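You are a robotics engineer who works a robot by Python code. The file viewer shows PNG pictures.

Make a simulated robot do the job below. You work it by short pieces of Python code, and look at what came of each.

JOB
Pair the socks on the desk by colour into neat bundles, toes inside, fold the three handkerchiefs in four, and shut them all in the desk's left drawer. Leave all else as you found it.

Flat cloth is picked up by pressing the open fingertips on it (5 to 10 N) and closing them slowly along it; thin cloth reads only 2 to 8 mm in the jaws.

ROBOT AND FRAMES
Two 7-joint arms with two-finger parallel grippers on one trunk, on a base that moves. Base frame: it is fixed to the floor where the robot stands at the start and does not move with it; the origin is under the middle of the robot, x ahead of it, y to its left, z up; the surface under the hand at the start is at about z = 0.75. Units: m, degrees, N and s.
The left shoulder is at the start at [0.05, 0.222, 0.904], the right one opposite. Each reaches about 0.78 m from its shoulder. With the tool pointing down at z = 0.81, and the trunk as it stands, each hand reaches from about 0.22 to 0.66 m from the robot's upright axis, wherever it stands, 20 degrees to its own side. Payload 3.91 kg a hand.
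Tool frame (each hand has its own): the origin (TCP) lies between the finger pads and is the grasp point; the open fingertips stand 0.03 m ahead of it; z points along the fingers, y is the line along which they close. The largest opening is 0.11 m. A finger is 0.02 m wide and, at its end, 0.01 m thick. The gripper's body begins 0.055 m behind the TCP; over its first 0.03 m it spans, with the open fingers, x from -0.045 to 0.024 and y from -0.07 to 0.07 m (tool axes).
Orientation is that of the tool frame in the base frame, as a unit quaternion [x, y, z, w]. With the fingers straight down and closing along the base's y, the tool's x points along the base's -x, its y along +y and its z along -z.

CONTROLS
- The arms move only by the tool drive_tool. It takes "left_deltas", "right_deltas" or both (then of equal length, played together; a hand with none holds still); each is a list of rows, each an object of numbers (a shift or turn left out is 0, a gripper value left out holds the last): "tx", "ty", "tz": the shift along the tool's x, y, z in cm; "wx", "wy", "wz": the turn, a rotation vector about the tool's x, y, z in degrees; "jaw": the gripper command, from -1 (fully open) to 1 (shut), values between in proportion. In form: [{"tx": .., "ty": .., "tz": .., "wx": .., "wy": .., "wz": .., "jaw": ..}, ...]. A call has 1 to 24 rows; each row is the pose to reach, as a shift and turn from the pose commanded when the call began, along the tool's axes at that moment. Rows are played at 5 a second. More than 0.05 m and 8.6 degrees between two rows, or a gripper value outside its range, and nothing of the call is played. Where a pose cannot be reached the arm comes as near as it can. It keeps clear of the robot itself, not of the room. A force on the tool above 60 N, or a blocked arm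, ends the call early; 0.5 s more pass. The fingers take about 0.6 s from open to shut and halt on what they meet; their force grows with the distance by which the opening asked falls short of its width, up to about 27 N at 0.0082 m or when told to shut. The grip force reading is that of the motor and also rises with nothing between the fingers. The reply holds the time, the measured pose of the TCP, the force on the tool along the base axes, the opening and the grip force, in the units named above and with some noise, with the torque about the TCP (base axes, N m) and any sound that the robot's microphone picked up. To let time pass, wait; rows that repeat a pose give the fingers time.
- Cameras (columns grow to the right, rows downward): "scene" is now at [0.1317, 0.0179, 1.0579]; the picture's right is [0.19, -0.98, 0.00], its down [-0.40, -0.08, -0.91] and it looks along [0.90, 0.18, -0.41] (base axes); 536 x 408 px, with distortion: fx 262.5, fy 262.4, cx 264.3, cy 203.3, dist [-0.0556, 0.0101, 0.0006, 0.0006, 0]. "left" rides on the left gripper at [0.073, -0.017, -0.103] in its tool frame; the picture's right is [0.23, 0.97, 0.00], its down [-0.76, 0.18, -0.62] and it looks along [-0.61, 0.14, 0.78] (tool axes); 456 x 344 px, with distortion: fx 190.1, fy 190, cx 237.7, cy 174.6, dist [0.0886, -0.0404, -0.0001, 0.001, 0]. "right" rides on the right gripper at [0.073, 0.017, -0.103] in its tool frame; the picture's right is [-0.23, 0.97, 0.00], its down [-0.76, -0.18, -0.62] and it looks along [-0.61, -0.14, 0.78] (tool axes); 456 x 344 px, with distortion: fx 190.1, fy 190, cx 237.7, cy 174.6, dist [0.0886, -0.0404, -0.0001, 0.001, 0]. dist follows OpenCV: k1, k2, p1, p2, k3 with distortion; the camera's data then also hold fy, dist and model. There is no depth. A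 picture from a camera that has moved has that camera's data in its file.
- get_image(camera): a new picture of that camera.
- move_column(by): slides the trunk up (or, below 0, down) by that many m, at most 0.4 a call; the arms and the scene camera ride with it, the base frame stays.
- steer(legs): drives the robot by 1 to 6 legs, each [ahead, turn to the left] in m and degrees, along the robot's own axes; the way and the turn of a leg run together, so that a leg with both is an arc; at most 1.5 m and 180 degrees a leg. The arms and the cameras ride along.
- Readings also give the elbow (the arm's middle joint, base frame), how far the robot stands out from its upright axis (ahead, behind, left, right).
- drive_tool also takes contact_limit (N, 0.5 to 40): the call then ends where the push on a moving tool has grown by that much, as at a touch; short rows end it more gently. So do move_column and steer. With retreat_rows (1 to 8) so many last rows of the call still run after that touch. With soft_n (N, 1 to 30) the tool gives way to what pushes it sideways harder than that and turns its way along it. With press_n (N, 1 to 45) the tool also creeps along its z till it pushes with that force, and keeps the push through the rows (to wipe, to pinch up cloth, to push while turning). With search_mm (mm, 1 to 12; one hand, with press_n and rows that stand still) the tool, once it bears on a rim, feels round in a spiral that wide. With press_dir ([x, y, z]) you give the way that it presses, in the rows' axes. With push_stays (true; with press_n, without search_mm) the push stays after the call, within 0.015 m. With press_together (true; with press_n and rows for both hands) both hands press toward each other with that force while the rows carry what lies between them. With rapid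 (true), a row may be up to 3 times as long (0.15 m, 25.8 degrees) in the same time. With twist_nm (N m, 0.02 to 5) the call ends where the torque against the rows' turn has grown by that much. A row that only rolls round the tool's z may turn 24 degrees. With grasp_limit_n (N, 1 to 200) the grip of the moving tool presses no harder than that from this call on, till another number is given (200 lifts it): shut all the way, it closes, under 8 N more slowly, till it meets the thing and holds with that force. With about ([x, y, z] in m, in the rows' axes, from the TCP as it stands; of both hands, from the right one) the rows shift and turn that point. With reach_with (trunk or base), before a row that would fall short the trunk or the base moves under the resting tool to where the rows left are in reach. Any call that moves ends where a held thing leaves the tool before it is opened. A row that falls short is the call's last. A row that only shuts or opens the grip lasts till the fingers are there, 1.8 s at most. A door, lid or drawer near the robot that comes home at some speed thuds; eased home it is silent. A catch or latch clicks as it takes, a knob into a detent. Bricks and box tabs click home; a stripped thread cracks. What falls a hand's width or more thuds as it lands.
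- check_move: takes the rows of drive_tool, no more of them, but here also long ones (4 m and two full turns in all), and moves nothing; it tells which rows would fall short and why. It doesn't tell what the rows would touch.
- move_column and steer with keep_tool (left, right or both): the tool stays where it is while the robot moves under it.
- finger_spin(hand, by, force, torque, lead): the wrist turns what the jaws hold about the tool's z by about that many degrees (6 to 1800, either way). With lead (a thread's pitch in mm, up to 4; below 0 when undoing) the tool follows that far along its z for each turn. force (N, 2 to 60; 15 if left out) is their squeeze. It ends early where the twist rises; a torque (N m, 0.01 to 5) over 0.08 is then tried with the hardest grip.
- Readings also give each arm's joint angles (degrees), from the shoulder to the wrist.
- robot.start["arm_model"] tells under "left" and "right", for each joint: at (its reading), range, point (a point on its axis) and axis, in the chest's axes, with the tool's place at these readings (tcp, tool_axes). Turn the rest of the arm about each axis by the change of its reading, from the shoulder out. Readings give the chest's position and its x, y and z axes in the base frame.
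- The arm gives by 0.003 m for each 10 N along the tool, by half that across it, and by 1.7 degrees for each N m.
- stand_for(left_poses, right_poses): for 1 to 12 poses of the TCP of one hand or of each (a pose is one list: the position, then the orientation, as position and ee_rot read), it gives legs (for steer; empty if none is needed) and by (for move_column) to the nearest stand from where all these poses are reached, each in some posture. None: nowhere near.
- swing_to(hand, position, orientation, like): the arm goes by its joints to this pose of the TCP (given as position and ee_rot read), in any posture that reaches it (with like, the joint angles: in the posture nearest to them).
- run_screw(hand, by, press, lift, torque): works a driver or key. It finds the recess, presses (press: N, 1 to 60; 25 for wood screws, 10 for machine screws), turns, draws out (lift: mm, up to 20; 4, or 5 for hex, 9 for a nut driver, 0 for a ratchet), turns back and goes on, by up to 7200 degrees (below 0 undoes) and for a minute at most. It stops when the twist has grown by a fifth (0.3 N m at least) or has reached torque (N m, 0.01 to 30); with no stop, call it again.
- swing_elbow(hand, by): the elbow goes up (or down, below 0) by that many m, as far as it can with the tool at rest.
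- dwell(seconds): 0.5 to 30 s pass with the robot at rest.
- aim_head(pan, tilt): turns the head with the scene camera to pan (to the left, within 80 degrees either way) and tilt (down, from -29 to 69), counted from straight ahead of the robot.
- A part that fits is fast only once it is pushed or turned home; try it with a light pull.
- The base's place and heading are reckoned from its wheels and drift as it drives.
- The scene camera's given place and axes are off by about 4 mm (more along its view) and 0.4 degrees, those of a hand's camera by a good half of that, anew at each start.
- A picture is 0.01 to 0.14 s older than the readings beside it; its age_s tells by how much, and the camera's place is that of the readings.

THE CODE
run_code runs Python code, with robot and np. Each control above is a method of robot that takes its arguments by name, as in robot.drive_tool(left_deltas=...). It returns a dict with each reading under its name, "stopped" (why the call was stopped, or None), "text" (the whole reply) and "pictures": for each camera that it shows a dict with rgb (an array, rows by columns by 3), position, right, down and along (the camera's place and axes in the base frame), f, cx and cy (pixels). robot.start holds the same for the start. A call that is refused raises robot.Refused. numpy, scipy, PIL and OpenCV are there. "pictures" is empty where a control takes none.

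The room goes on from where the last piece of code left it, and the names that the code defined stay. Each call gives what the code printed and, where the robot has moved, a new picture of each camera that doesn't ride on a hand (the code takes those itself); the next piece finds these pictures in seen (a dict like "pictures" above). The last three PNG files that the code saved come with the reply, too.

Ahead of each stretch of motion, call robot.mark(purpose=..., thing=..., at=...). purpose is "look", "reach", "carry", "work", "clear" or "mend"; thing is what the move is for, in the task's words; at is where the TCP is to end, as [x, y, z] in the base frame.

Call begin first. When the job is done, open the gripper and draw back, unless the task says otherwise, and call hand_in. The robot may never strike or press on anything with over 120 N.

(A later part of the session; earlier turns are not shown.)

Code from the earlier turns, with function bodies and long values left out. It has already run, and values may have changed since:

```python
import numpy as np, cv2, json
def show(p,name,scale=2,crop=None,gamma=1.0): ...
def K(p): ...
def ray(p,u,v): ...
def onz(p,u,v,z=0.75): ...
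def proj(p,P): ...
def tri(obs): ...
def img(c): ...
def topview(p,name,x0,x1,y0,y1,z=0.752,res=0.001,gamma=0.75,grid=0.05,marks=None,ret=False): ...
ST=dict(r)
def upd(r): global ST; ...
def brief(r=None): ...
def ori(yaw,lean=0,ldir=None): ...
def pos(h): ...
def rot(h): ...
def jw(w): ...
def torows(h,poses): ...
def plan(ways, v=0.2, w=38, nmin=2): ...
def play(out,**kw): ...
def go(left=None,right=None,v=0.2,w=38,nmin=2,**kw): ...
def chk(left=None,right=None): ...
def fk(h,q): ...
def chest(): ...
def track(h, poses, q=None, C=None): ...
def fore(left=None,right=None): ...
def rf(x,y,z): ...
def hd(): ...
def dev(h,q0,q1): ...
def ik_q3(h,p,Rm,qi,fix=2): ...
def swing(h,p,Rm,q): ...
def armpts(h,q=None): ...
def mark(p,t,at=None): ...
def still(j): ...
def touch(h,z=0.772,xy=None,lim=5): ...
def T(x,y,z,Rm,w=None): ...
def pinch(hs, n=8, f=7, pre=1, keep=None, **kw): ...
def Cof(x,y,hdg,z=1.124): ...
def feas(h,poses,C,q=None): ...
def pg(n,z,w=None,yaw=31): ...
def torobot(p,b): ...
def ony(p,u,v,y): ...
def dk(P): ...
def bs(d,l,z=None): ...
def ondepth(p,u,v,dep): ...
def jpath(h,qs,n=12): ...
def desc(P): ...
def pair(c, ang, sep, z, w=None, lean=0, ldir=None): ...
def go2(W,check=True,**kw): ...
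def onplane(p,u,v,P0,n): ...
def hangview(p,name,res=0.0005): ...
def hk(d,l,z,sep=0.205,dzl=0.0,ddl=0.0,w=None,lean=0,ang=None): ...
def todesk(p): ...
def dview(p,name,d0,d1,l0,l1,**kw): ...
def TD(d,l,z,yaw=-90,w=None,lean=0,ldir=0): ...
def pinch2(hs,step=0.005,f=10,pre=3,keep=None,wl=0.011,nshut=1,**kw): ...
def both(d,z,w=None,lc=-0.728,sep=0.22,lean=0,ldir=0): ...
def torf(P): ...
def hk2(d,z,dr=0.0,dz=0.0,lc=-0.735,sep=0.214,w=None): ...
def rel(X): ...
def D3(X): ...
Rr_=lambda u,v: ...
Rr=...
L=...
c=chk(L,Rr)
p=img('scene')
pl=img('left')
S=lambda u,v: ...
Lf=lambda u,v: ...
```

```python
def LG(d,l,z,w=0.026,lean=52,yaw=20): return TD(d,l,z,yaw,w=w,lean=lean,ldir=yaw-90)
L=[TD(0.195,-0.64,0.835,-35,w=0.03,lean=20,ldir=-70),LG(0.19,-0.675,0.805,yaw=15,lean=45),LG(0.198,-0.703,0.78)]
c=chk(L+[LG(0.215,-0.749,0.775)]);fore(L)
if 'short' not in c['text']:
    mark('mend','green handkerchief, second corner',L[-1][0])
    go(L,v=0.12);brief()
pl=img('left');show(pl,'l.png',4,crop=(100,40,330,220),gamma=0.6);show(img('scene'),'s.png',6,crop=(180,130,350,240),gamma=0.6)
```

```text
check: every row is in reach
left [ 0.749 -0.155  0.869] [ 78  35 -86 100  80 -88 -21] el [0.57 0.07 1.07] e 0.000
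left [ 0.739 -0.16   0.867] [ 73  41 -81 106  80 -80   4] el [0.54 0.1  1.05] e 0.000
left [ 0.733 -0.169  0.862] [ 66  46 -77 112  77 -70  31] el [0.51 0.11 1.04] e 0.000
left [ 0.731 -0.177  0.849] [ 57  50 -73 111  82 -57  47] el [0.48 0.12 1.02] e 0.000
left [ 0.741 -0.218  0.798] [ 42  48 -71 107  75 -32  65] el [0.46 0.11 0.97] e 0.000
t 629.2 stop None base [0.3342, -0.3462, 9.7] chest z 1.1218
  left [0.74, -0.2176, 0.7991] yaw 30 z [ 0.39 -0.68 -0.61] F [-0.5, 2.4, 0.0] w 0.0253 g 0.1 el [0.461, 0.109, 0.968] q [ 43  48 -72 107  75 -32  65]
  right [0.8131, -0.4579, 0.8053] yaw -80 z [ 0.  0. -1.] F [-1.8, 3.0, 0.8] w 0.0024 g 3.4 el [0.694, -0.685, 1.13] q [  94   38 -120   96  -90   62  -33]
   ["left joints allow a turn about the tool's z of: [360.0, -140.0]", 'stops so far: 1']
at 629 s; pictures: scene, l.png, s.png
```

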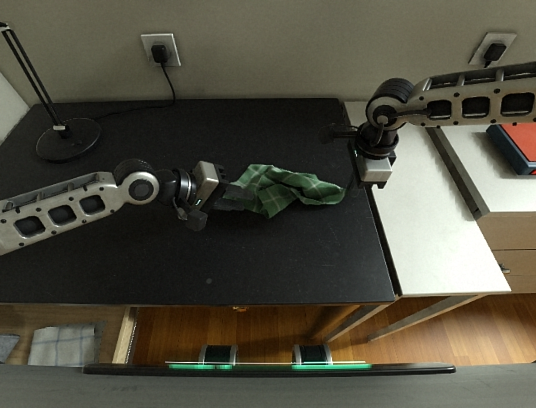

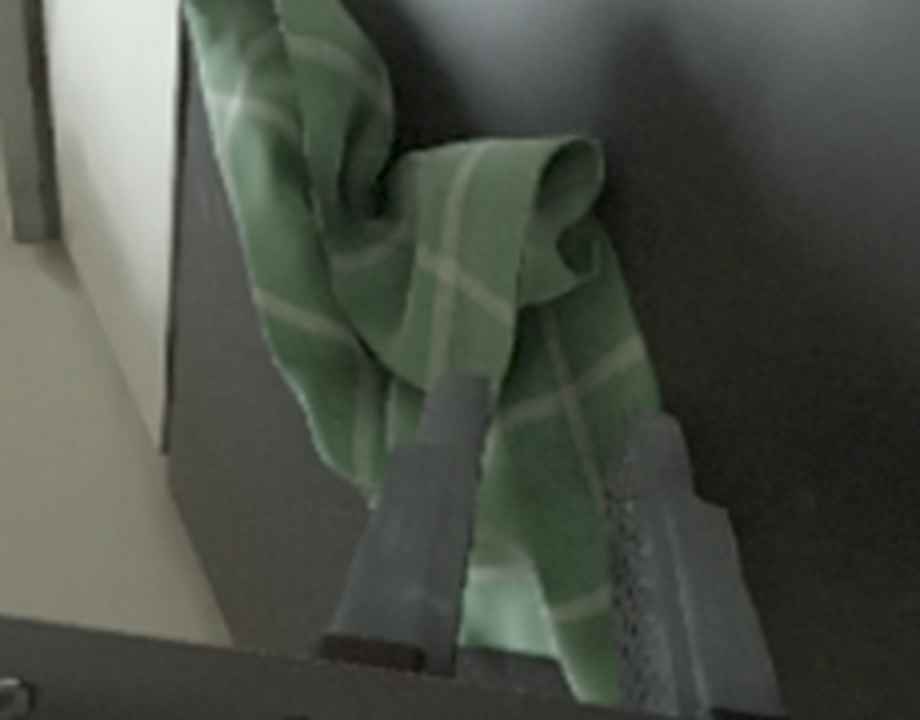

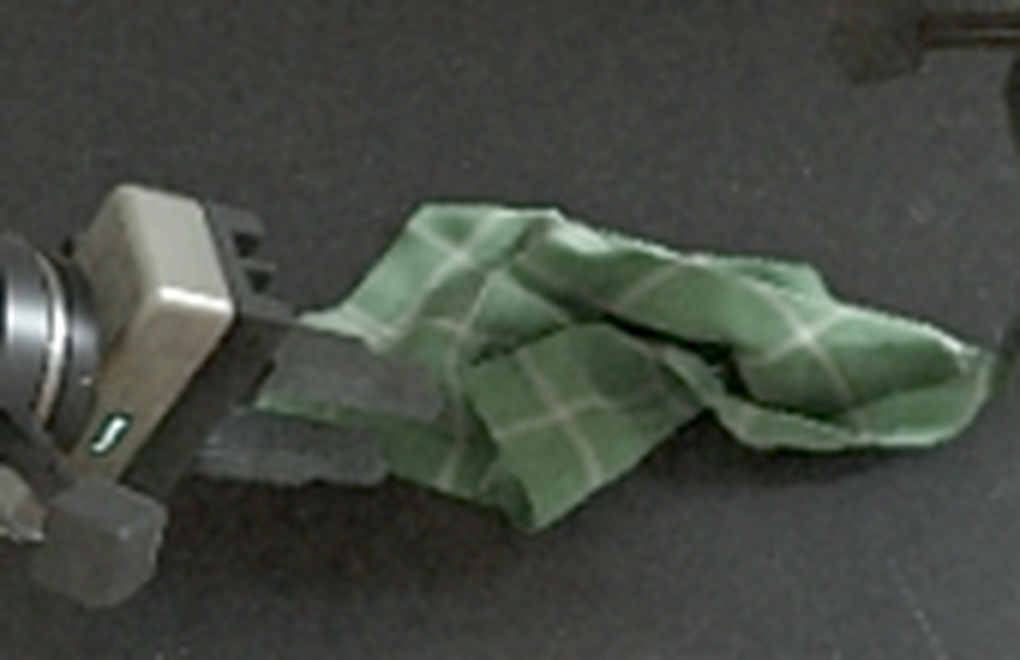

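```python
pl_old=Lf(0,0)[0] if False else None
L4=lambda u,v:(pl,100+u/4-0.5,40+v/4-0.5)
for n,obs in [('flap cross',[S(527,397),L4(445,268)]),('left stripe end',[S(430,428),L4(515,325)]),('far stripe end',[S(470,305),L4(435,390)]),('2nd stripe end',[S(345,505),L4(640,345)]),('low cross',[S(375,415),L4(568,392)]),('fold',[S(480,572),L4(600,145)])]:
    X=tri(obs);print(n,D3(X[0]),[np.round(e,1) for e in X[1]])
```

```text
flap cross [ 0.216 -0.76   0.769] [array([0.2, 0.8]), array([-1.1,  1.4])]
left stripe end [ 0.211 -0.737  0.764] [array([0.2, 0.6]), array([-0.9,  1.2])]
far stripe end [ 0.245 -0.747  0.769] [array([0.3, 0.6]), array([-0.7,  1.2])]
2nd stripe end [ 0.199 -0.716  0.748] [array([0.1, 1. ]), array([-1.8,  1.9])]
low cross [ 0.223 -0.723  0.75 ] [array([0.3, 1.1]), array([-1.6,  2.1])]
fold [ 0.174 -0.748  0.754] [array([-0. ,  1.4]), array([-2.8,  2.7])]
at 629 s; pictures: none, as the robot has not moved
```

```python
L=[LG(0.209,-0.711,0.7735),LG(0.224,-0.752,0.773)]
mark('mend','green handkerchief, second corner',L[-1][0])
go(L,v=0.05);brief()
show(img('left'),'l0.png',4,crop=(100,40,330,220),gamma=0.6)
go([LG(0.224,-0.752,0.773,w=0.0)],nmin=5);brief()
show(img('left'),'l.png',4,crop=(100,40,330,220),gamma=0.6);show(img('scene'),'s.png',6,crop=(180,130,350,240),gamma=0.6)
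```

```text
t 630.9 stop None base [0.3342, -0.3462, 9.7] chest z 1.1218
  left [0.7745, -0.2609, 0.7908] yaw 30 z [ 0.39 -0.69 -0.62] F [-0.2, 3.0, 1.0] w 0.0253 g 0.1 el [0.498, 0.071, 0.9489] q [ 45  37 -72  99  71 -34  68]
  right [0.8131, -0.4579, 0.8053] yaw -80 z [ 0.  0. -1.] F [-1.9, 2.9, 0.8] w 0.0024 g 3.2 el [0.694, -0.685, 1.13] q [  94   38 -120   96  -90   62  -33]
   ["left joints allow a turn about the tool's z of: [360.0, -130.0]", 'stops so far: 1']
t 637.0 stop None base [0.3342, -0.3462, 9.7] chest z 1.1218
  left [0.7744, -0.2614, 0.7916] yaw 30 z [ 0.39 -0.68 -0.62] F [0.6, 2.6, -0.1] w 0.0024 g 3.4 el [0.498, 0.071, 0.9479] q [ 44  37 -72  99  70 -34  69]
  right [0.8131, -0.458, 0.8053] yaw -80 z [ 0.  0. -1.] F [-1.8, 3.0, 0.8] w 0.0024 g 3.4 el [0.694, -0.685, 1.13] q [  94   38 -120   96  -90   62  -33]
   ["left joints allow a turn about the tool's z of: [360.0, -130.0]", 'stops so far: 1']
at 637 s; pictures: scene, l0.png, l.png, s.png
```

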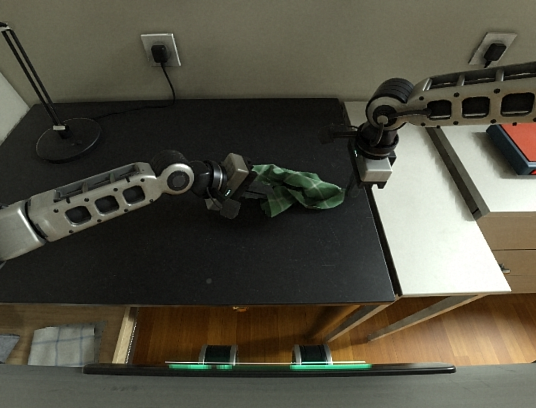

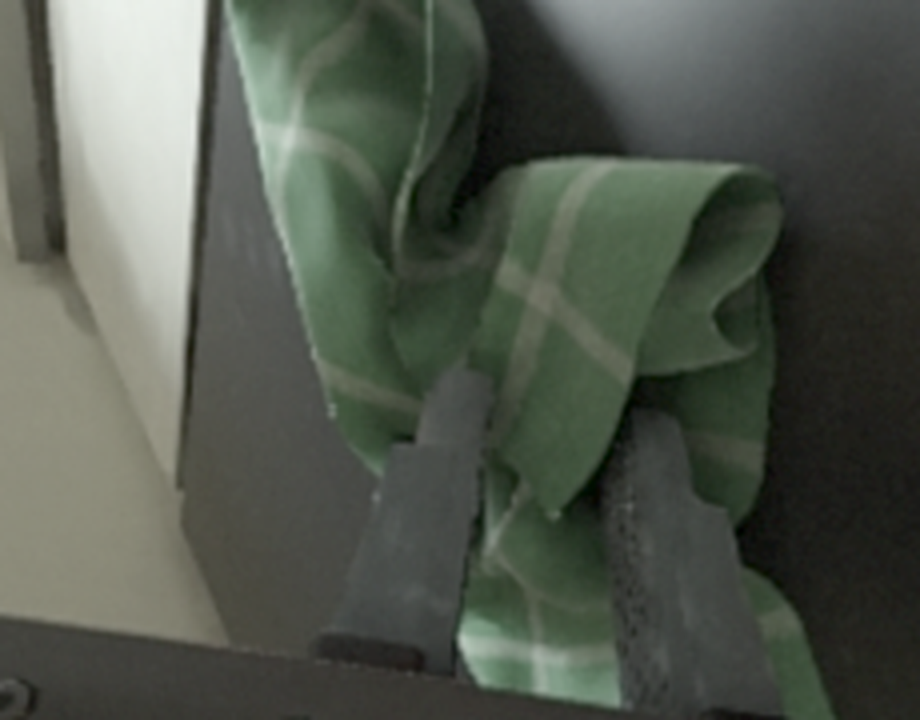

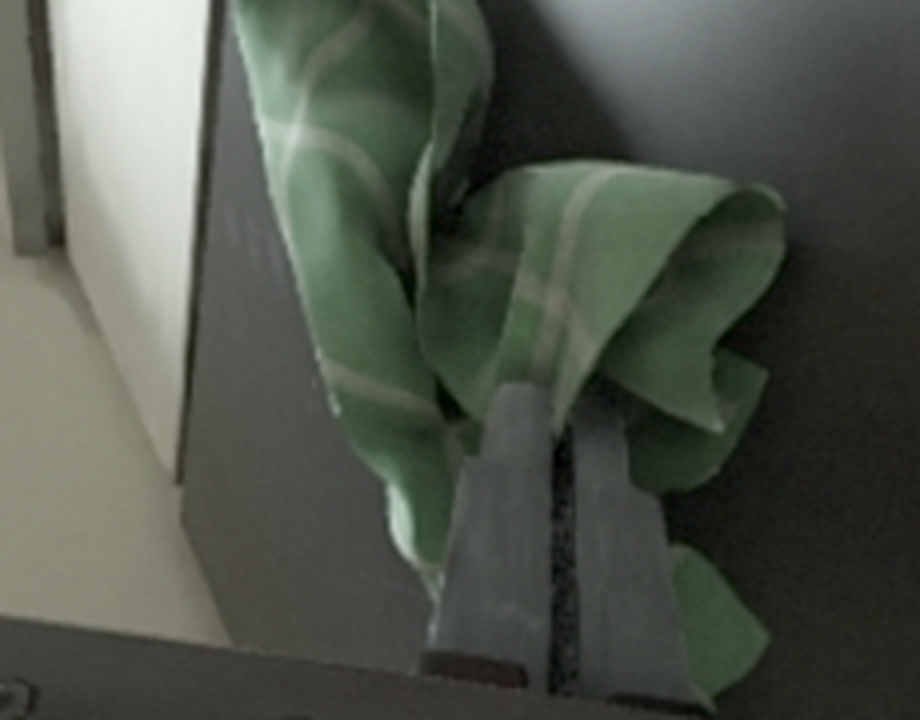

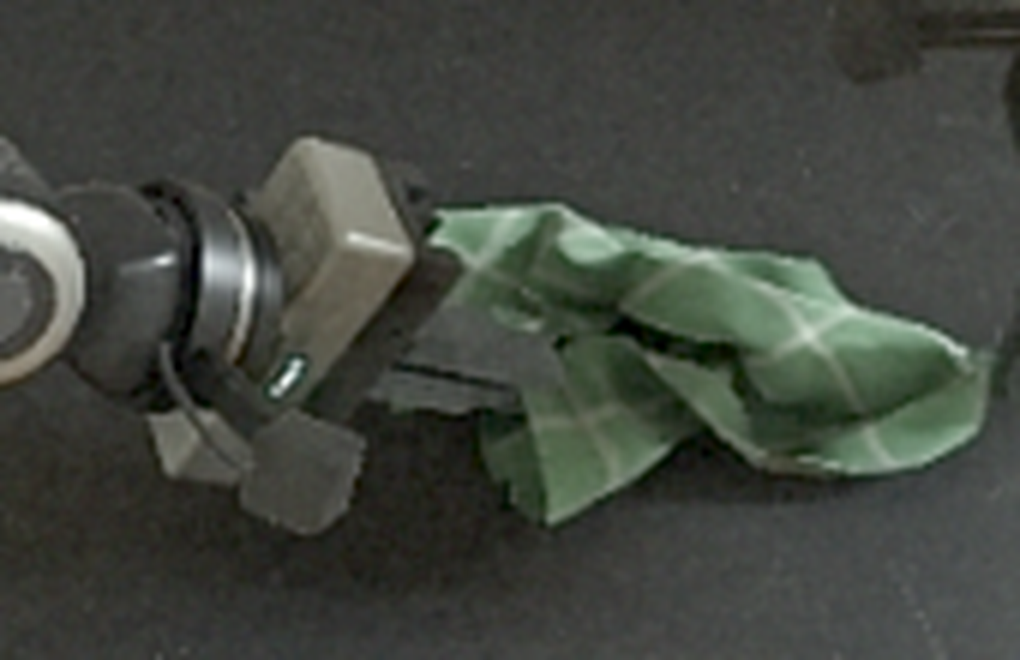

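```python
L=[LG(0.215,-0.73,0.81,w=None,yaw=16),LG(0.19,-0.68,0.88,w=None,yaw=8,lean=50),LG(0.13,-0.64,0.96,w=None,yaw=2,lean=47),LG(0.085,-0.635,1.0,w=None,yaw=0,lean=45)]
Rr=[TD(0.215,-0.92,0.81),TD(0.19,-0.885,0.88),TD(0.13,-0.85,0.96),TD(0.085,-0.847,1.0)]
c=chk(L,Rr);fore(L,Rr)
if 'short' not in c['text']:
    mark('mend','green handkerchief, shaken out by two corners',L[-1][0])
    go(L,Rr,v=0.13);brief()
p=img('scene');show(p,'s.png',3,crop=(100,40,420,300),gamma=0.6)
```

```text
check: every row is in reach
left [ 0.77  -0.253  0.807] [ 46  39 -71 101  74 -36  66] el [0.5  0.08 0.96] e 0.000
left [ 0.749 -0.215  0.866] [ 51  48 -68 109  89 -44  56] el [0.48 0.12 0.99] e 0.000
left [ 0.715 -0.181  0.928] [ 56  57 -63 116 101 -54  52] el [0.46 0.14 1.03] e 0.000
left [ 0.664 -0.166  0.987] [ 61  66 -58 126 109 -62  54] el [0.43 0.16 1.06] e 0.000
left [ 0.626 -0.17   1.021] [ 65  70 -54 133 114 -65  59] el [0.41 0.17 1.08] e 0.000
right [ 0.811 -0.455  0.819] [  96   38 -120   98  -89   63  -32] el [ 0.69 -0.69  1.14] e 0.000
right [ 0.793 -0.433  0.877] [ 103   38 -117  104  -84   69  -28] el [ 0.69 -0.68  1.17] e 0.000
right [ 0.757 -0.408  0.938] [ 110   37 -112  111  -79   75  -20] el [ 0.69 -0.68  1.2 ] e 0.000
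right [ 0.704 -0.395  0.996] [ 117   36 -107  119  -71   80  -12] el [ 0.67 -0.68  1.23] e 0.000
right [ 0.666 -0.399  1.03 ] [ 122   38 -103  125  -65   82   -7] el [ 0.66 -0.69  1.25] e 0.000
t 640.1 stop None base [0.3342, -0.3462, 9.7] chest z 1.1213
  left [0.625, -0.1695, 1.0209] yaw 10 z [ 0.13 -0.69 -0.71] F [0.7, 0.3, -0.8] w 0.0024 g 4.2 el [0.413, 0.168, 1.081] q [ 64  70 -54 134 114 -65  60]
  right [0.666, -0.3989, 1.0303] yaw -80 z [-0. -0. -1.] F [-1.0, 1.5, 0.9] w 0.0024 g 3.4 el [0.663, -0.686, 1.247] q [ 121   38 -102  125  -65   83   -7]
   ["left joints allow a turn about the tool's z of: [240.0, -110.0]", "right joints allow a turn about the tool's z of: [210.0, -170.0]", 'stops so far: 1']
at 640 s; pictures: scene, s.png
```

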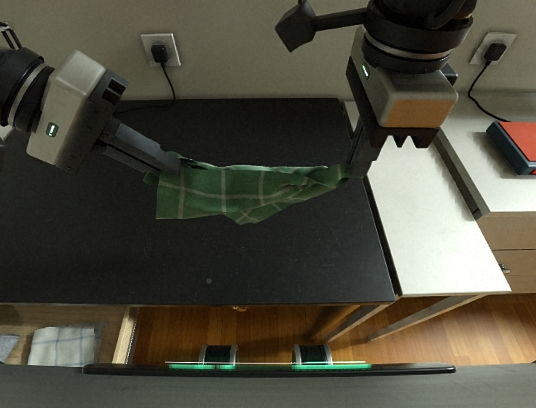

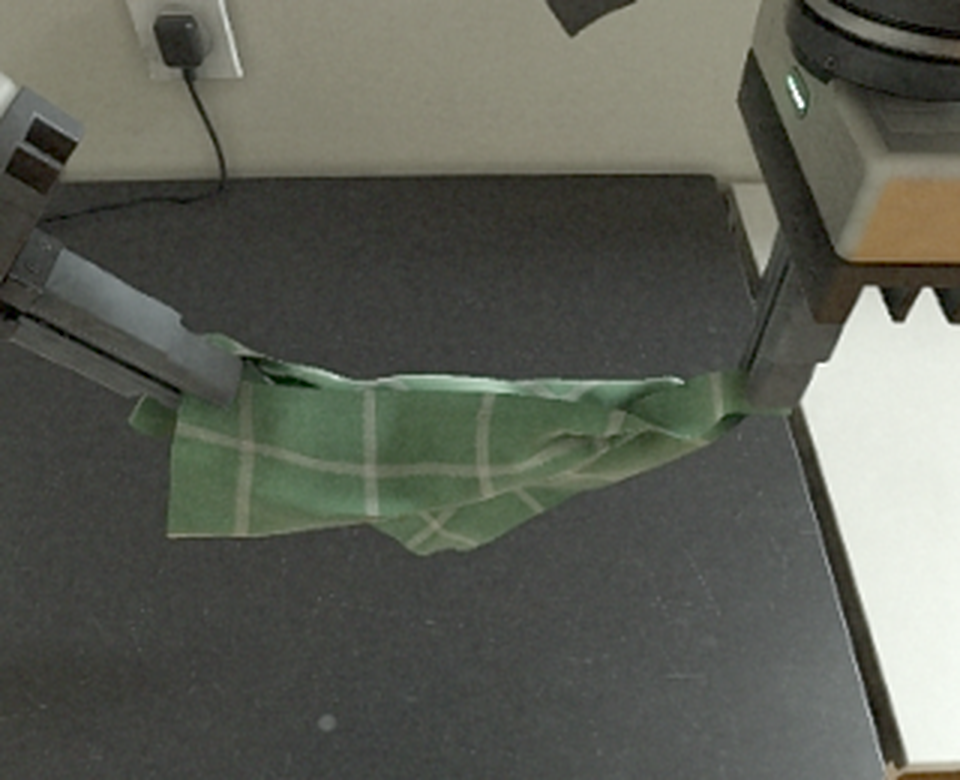

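```python
p=img('scene');show(p,'s.png',6,crop=(130,130,380,250),gamma=0.55);show(img('left'),'l.png',2.5,gamma=0.6);show(img('right'),'r.png',2.5,gamma=0.6)
```

```text
at 641 s; pictures: s.png, l.png, r.png
```

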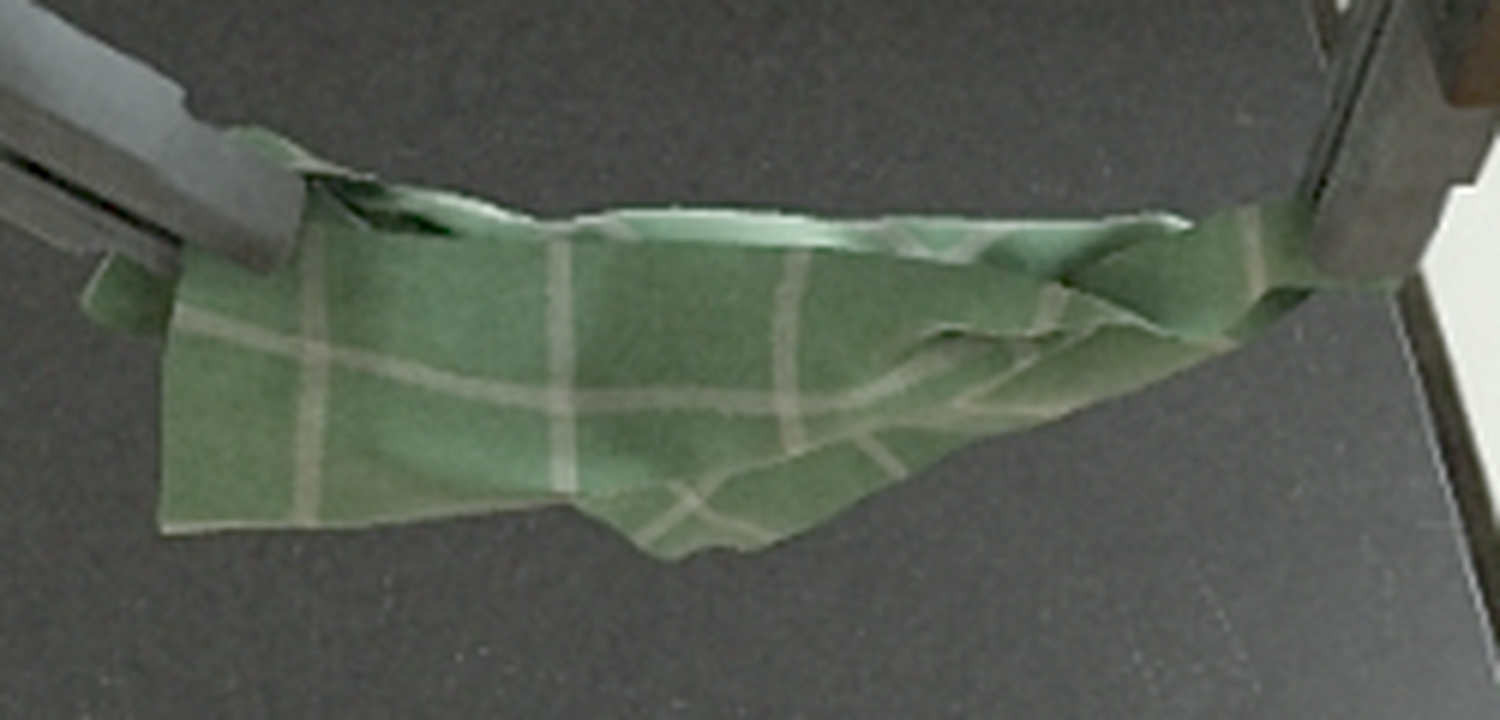

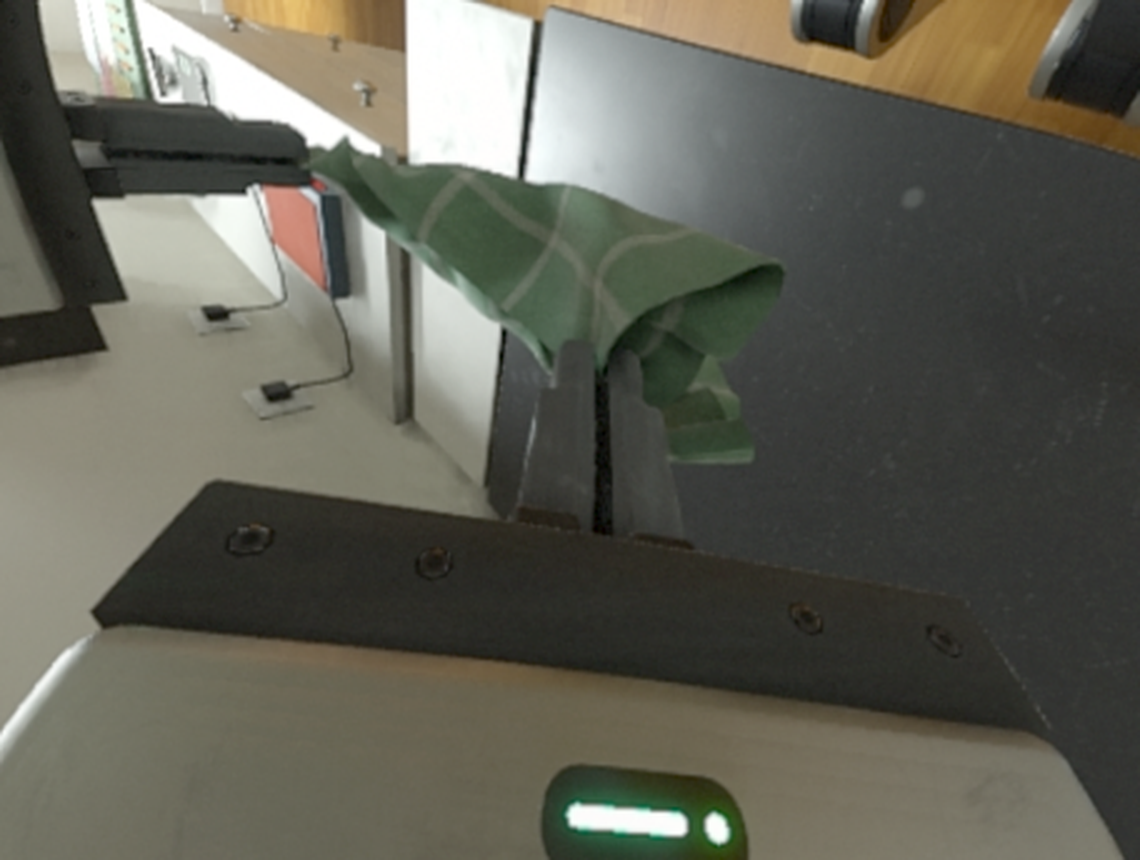

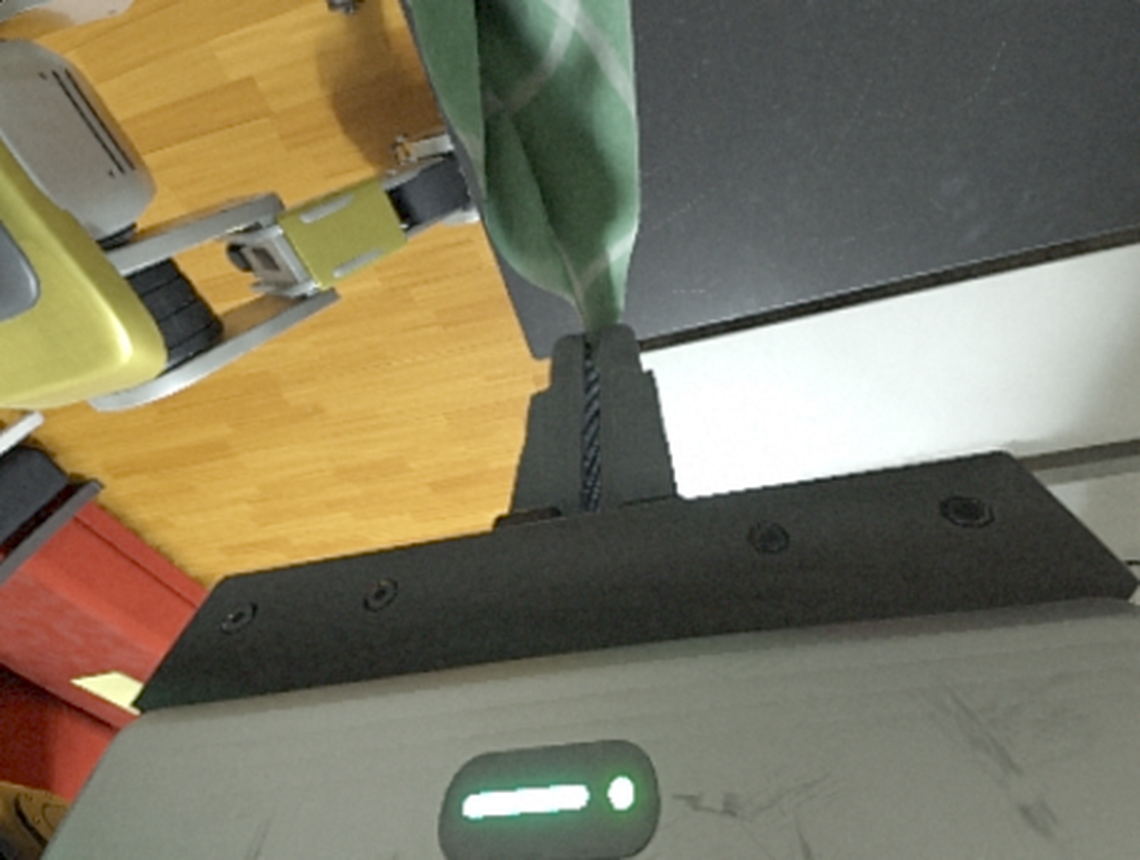

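```python
L=[TD(0.11,-0.632,1.005,-45,lean=45,ldir=-90),TD(0.14,-0.629,1.01,-90,lean=45,ldir=-90)]
Rr=[TD(0.11,-0.847,1.005),TD(0.14,-0.847,1.01)]
c=chk(L,Rr);fore(L,None)
if 'short' not in c['text']:
    mark('mend','green handkerchief, shaken out by two corners',L[-1][0])
    go(L,Rr,v=0.13);brief()
p=img('scene');show(p,'s.png',6,crop=(130,90,380,250),gamma=0.55);show(img('left'),'l.png',2.5,gamma=0.6)
```

```text
check: every row is in reach
left [ 0.627 -0.169  1.021] [ 64  69 -53 133 114 -66  56] el [0.41 0.17 1.08] e 0.000
left [ 0.639 -0.166  1.024] [ 63  67 -51 130 113 -68  33] el [0.42 0.16 1.07] e 0.000
left [ 0.652 -0.162  1.027] [ 62  64 -48 127 113 -71   9] el [0.43 0.16 1.07] e 0.000
left [ 0.667 -0.158  1.029] [ 60  62 -46 123 112 -74 -15] el [0.44 0.15 1.06] e 0.000
left [ 0.679 -0.154  1.031] [ 60  59 -44 120 111 -76 -33] el [0.45 0.15 1.05] e 0.000
t 643.9 stop None base [0.3342, -0.3462, 9.7] chest z 1.1214
  left [0.6798, -0.1553, 1.031] yaw -80 z [ 0.12 -0.7  -0.71] F [-1.1, 0.5, 1.1] w 0.0024 g 3.4 el [0.454, 0.151, 1.055] q [ 61  60 -46 120 112 -75 -34]
  right [0.7202, -0.3896, 1.0391] yaw -80 z [-0.    0.01 -1.  ] F [-0.2, 0.5, 1.2] w 0.0024 g 3.4 el [0.67, -0.675, 1.243] q [ 120   35 -103  113  -66   85  -16]
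   ["left joints allow a turn about the tool's z of: [140.0, -210.0]", "right joints allow a turn about the tool's z of: [210.0, -160.0]", 'stops so far: 1']
at 644 s; pictures: scene, s.png, l.png
```

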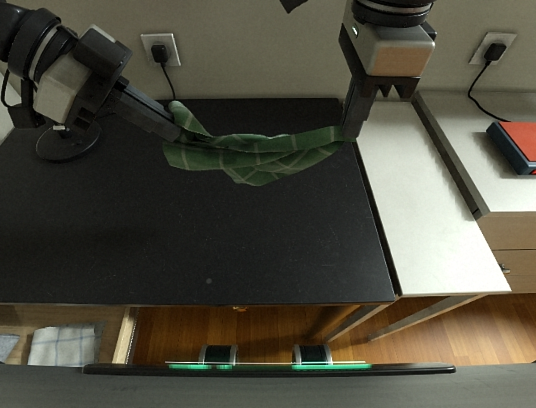

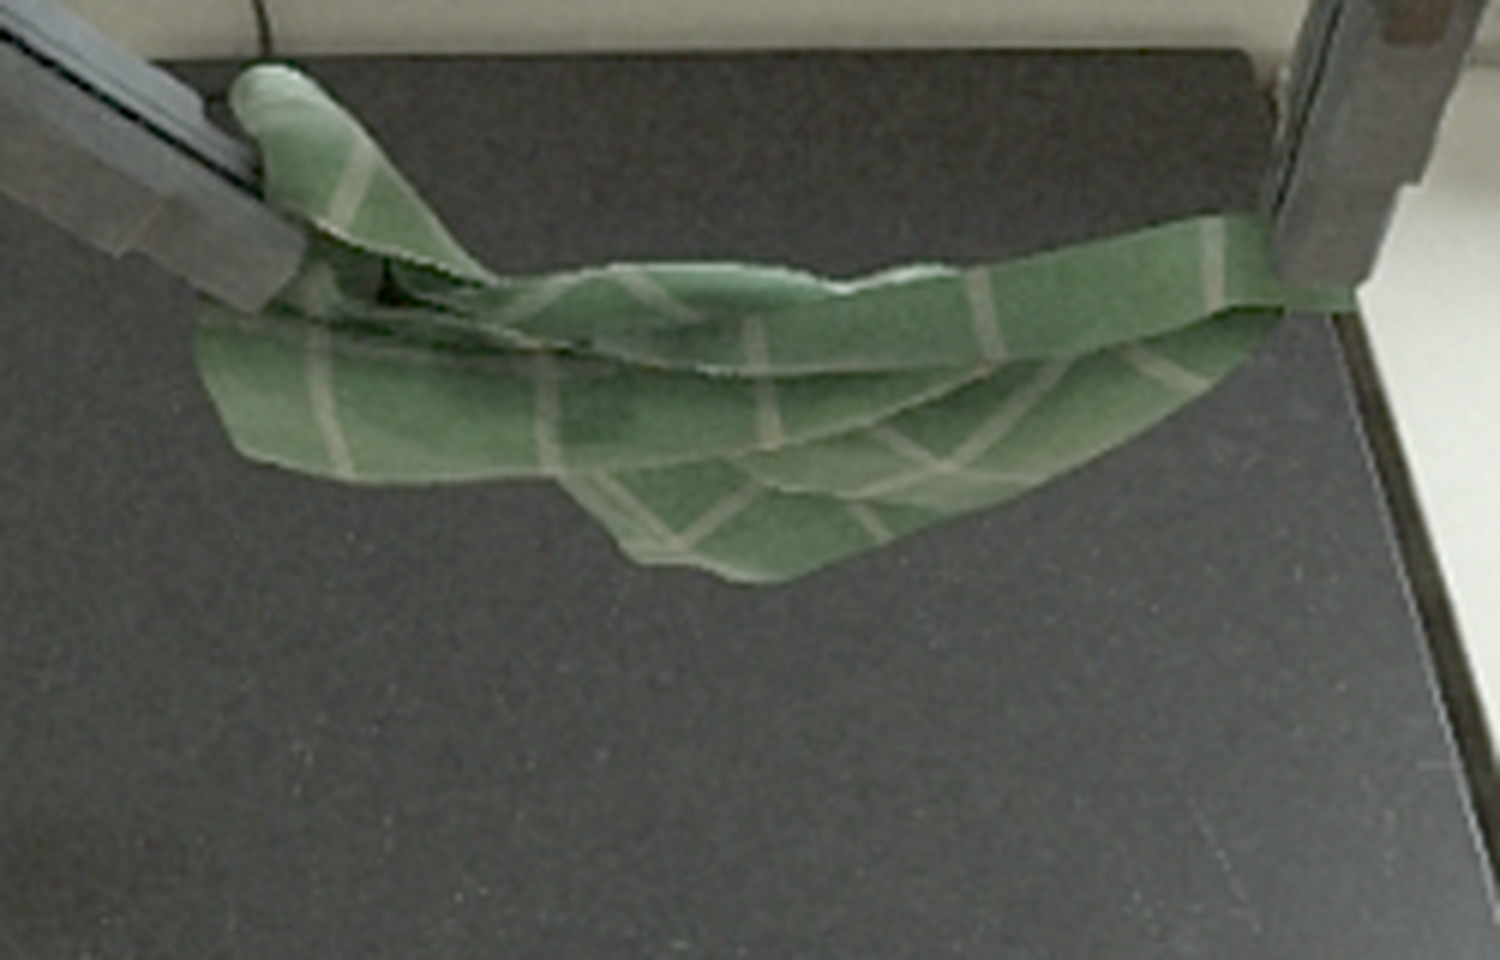

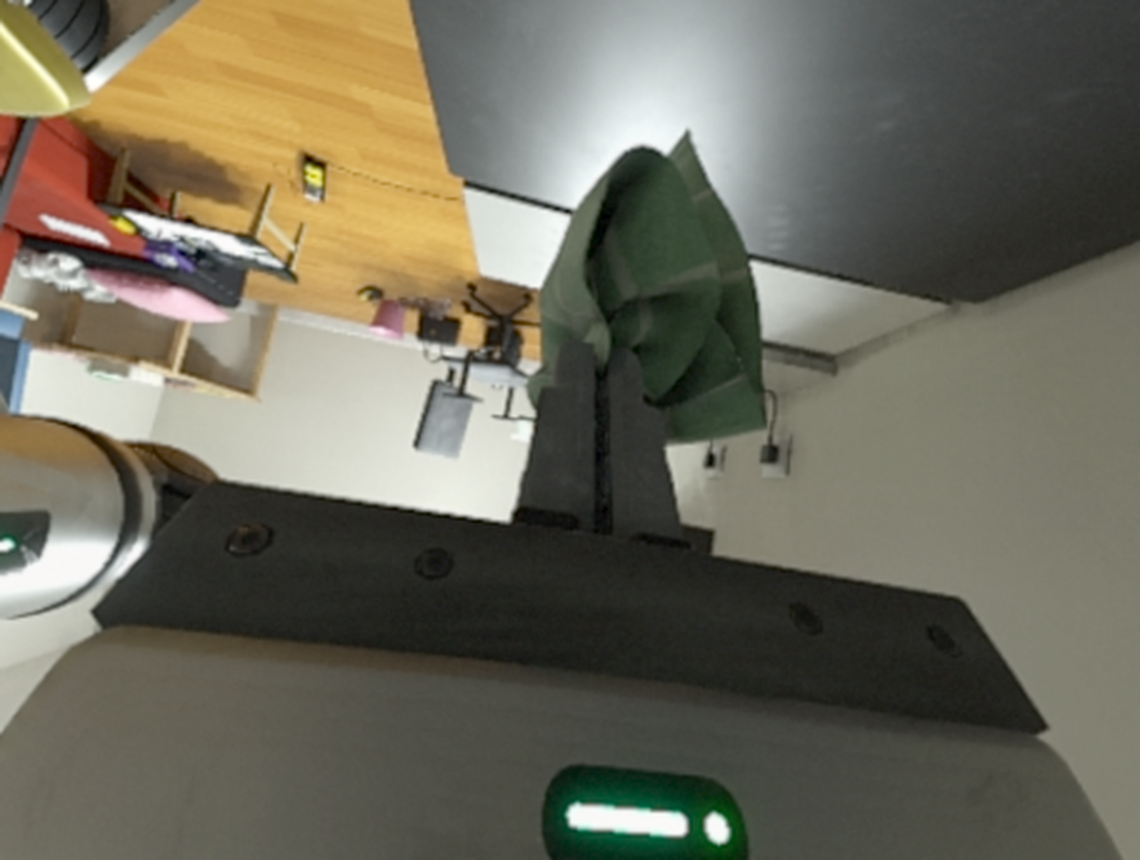

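```python
def LR(d,z,lean,w=None): return (TD(d,-0.635,z,-90,w=w,lean=lean,ldir=-90),TD(d,-0.847,z))
W=[LR(0.24,0.985,38),LR(0.29,0.945,30),LR(0.275,0.915,24),LR(0.225,0.875,18),LR(0.16,0.82,10),LR(0.10,0.775,0)]
mark('mend','green handkerchief, laid down with a free corner',W[-1][0][0])
go2(W,v=0.13)
go([TD(0.10,-0.635,0.775,-90,w=0.03)],nmin=3)
go([TD(0.10,-0.625,0.81,-90,w=0.034),TD(0.17,-0.58,0.85,-90,w=0.037)],v=0.14);brief()
p=img('scene');pl=img('left');dview(p,'d.png',0.02,0.36,-0.92,-0.54,gamma=0.6,res=0.0004,z=0.753);dview(pl,'dl.png',0.02,0.36,-0.92,-0.54,gamma=0.6,res=0.0004,z=0.753);show(img('right'),'r.png',2,gamma=0.7)
```

```text
check: every row is in reach
t 655.4 stop None base [0.3342, -0.3462, 9.7] chest z 1.1226
  left [0.7041, -0.1218, 0.8814] yaw -80 z [-0. -0. -1.] F [-1.9, -0.4, 0.8] w 0.0375 g 0.0 el [0.527, 0.105, 1.045] q [ 69  44 -74 112  76 -96 -24]
  right [0.6809, -0.3969, 0.8053] yaw -80 z [-0.   -0.01 -1.  ] F [0.8, 0.6, 1.2] w 0.0024 g 3.6 el [0.709, -0.647, 1.136] q [  95   30 -123  119 -102   62    0]
   ["left joints allow a turn about the tool's z of: [150.0, -200.0]", 'stops so far: 1']
at 655 s; pictures: scene, d.png, dl.png, r.png
```

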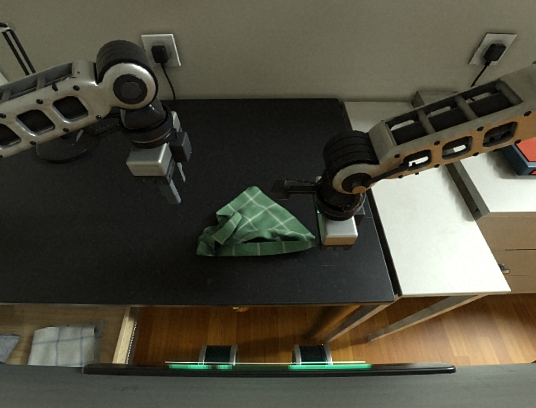

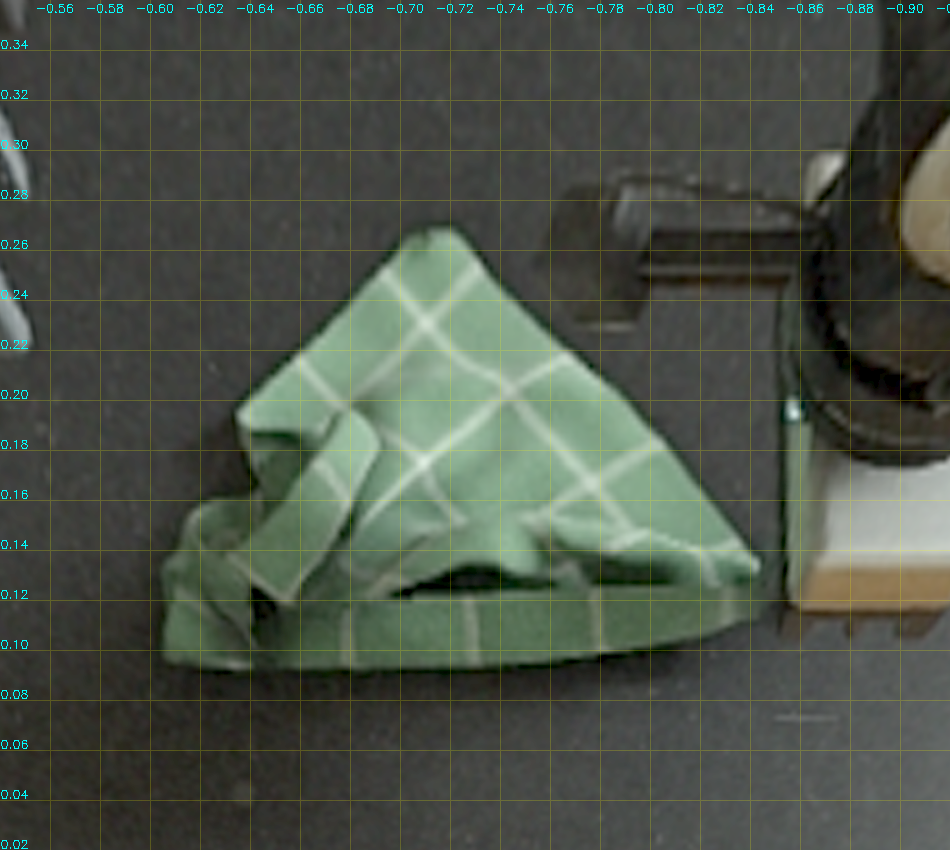

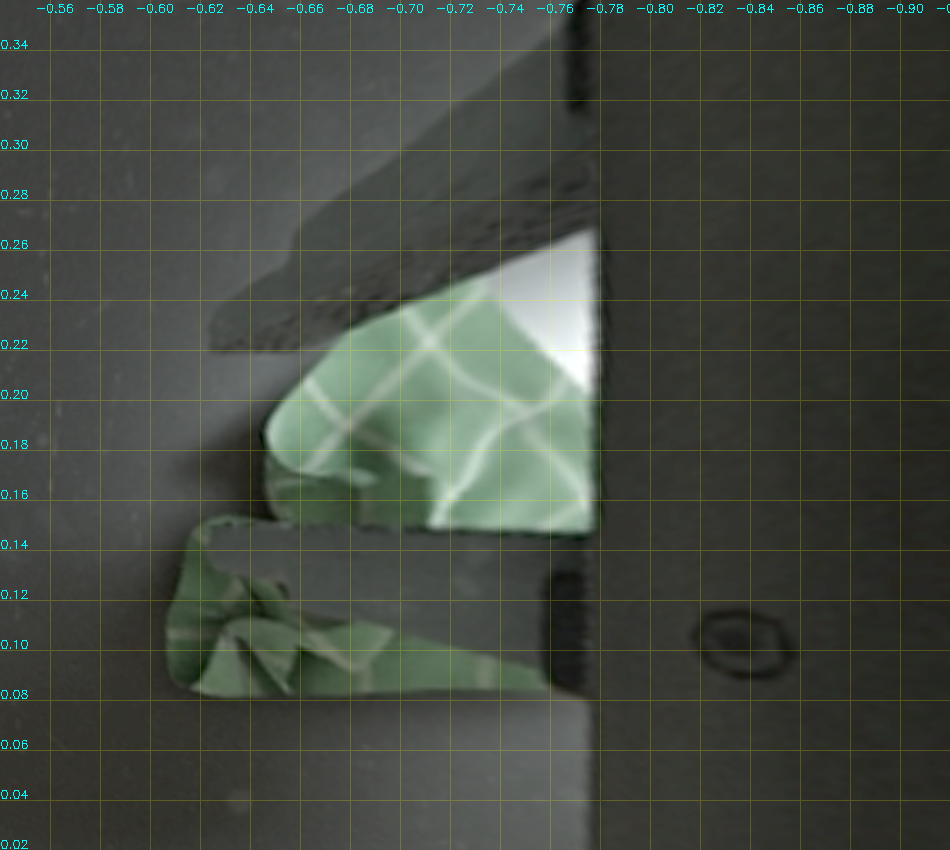

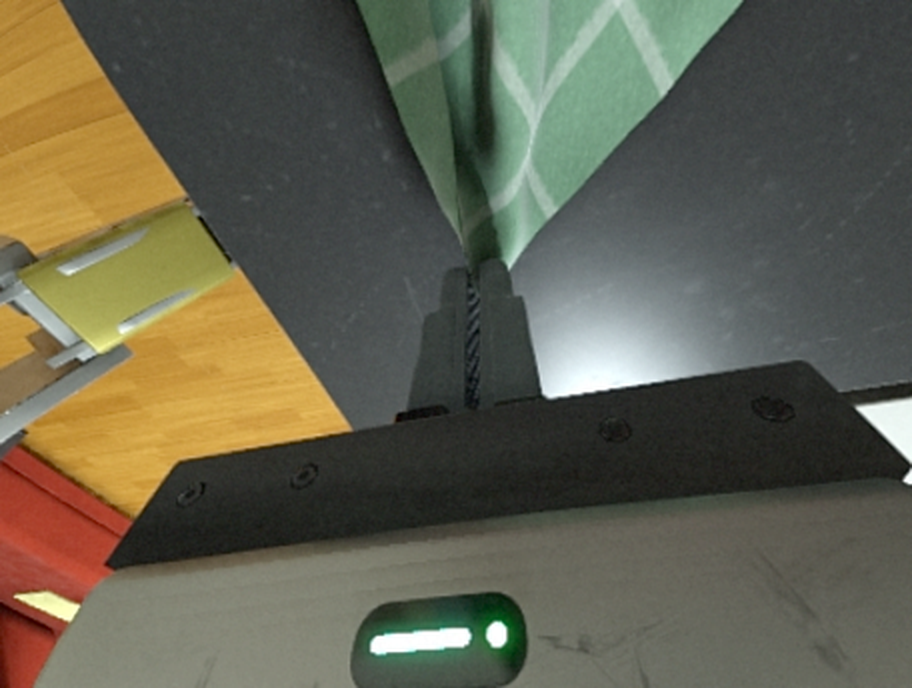

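```python
L=[TD(0.225,-0.68,0.81,-130,w=0.037),TD(0.234,-0.701,0.775,-137,w=0.037),TD(0.234,-0.701,0.755,-137,w=0.037)]
c=chk(L)
if 'short' not in c['text']:
    mark('mend','green handkerchief, second corner',L[-1][0])
    go(L,v=0.14)
    pinch2('left',nshut=2);brief()
show(img('left'),'l0.png',1.5,gamma=0.7)
def PG(d,l,a,z,ry,sep=0.197):
    e=np.array([-np.sin(np.radians(a)),np.cos(np.radians(a))])*sep/2
    return TD(d+e[0],l+e[1],z,a-90),TD(d-e[0],l-e[1],z,ry)
W=[PG(0.17,-0.772,-46,0.82,-72),PG(0.17,-0.76,-28,0.91,-40),PG(0.16,-0.745,0,1.01,0)]
if ST['left_grip_width']>0.0015:
    mark('mend','green handkerchief, shaken out by two corners',W[-1][0][0])
    go2(W,v=0.13);brief()
p=img('scene');show(p,'s.png',4,crop=(140,70,400,260),gamma=0.6);show(img('left'),'l.png',1.5,gamma=0.7)
```

```text
check: every row is in reach
t 660.6 stop None base [0.3342, -0.3462, 9.7] chest z 1.1226
  left [0.7886, -0.2302, 0.7835] yaw -127 z [ 0.01  0.   -1.  ] F [0.6, 1.2, 10.4] w 0.0034 g 26.8 el [0.602, -0.011, 1.01] q [ 67  16 -86  80  68 -84 -73]
  right [0.6803, -0.397, 0.8056] yaw -80 z [-0.   -0.01 -1.  ] F [0.8, 0.4, 0.8] w 0.0024 g 3.6 el [0.709, -0.647, 1.136] q [  95   30 -123  120 -102   62    0]
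   ["left joints allow a turn about the tool's z of: [100.0, -290.0]", 'stops so far: 1']
check: every row is in reach
t 663.9 stop None base [0.3342, -0.3462, 9.7] chest z 1.1222
  left [0.7065, -0.1887, 1.0357] yaw -80 z [-0.01  0.   -1.  ] F [0.1, -0.2, -0.8] w 0.0018 g 27.0 el [0.579, 0.063, 1.167] q [  99   32  -81  107  102 -101  -13]
  right [0.7379, -0.3845, 1.0405] yaw 10 z [ 0.  0. -1.] F [-0.4, 1.2, -0.4] w 0.0024 g 3.6 el [0.678, -0.667, 1.235] q [ 117   34 -101  109  -68   87 -108]
   ["left joints allow a turn about the tool's z of: [160.0, -190.0]", "right joints allow a turn about the tool's z of: [300.0, -60.0]", 'stops so far: 1']
at 664 s; pictures: scene, l0.png, s.png, l.png
```

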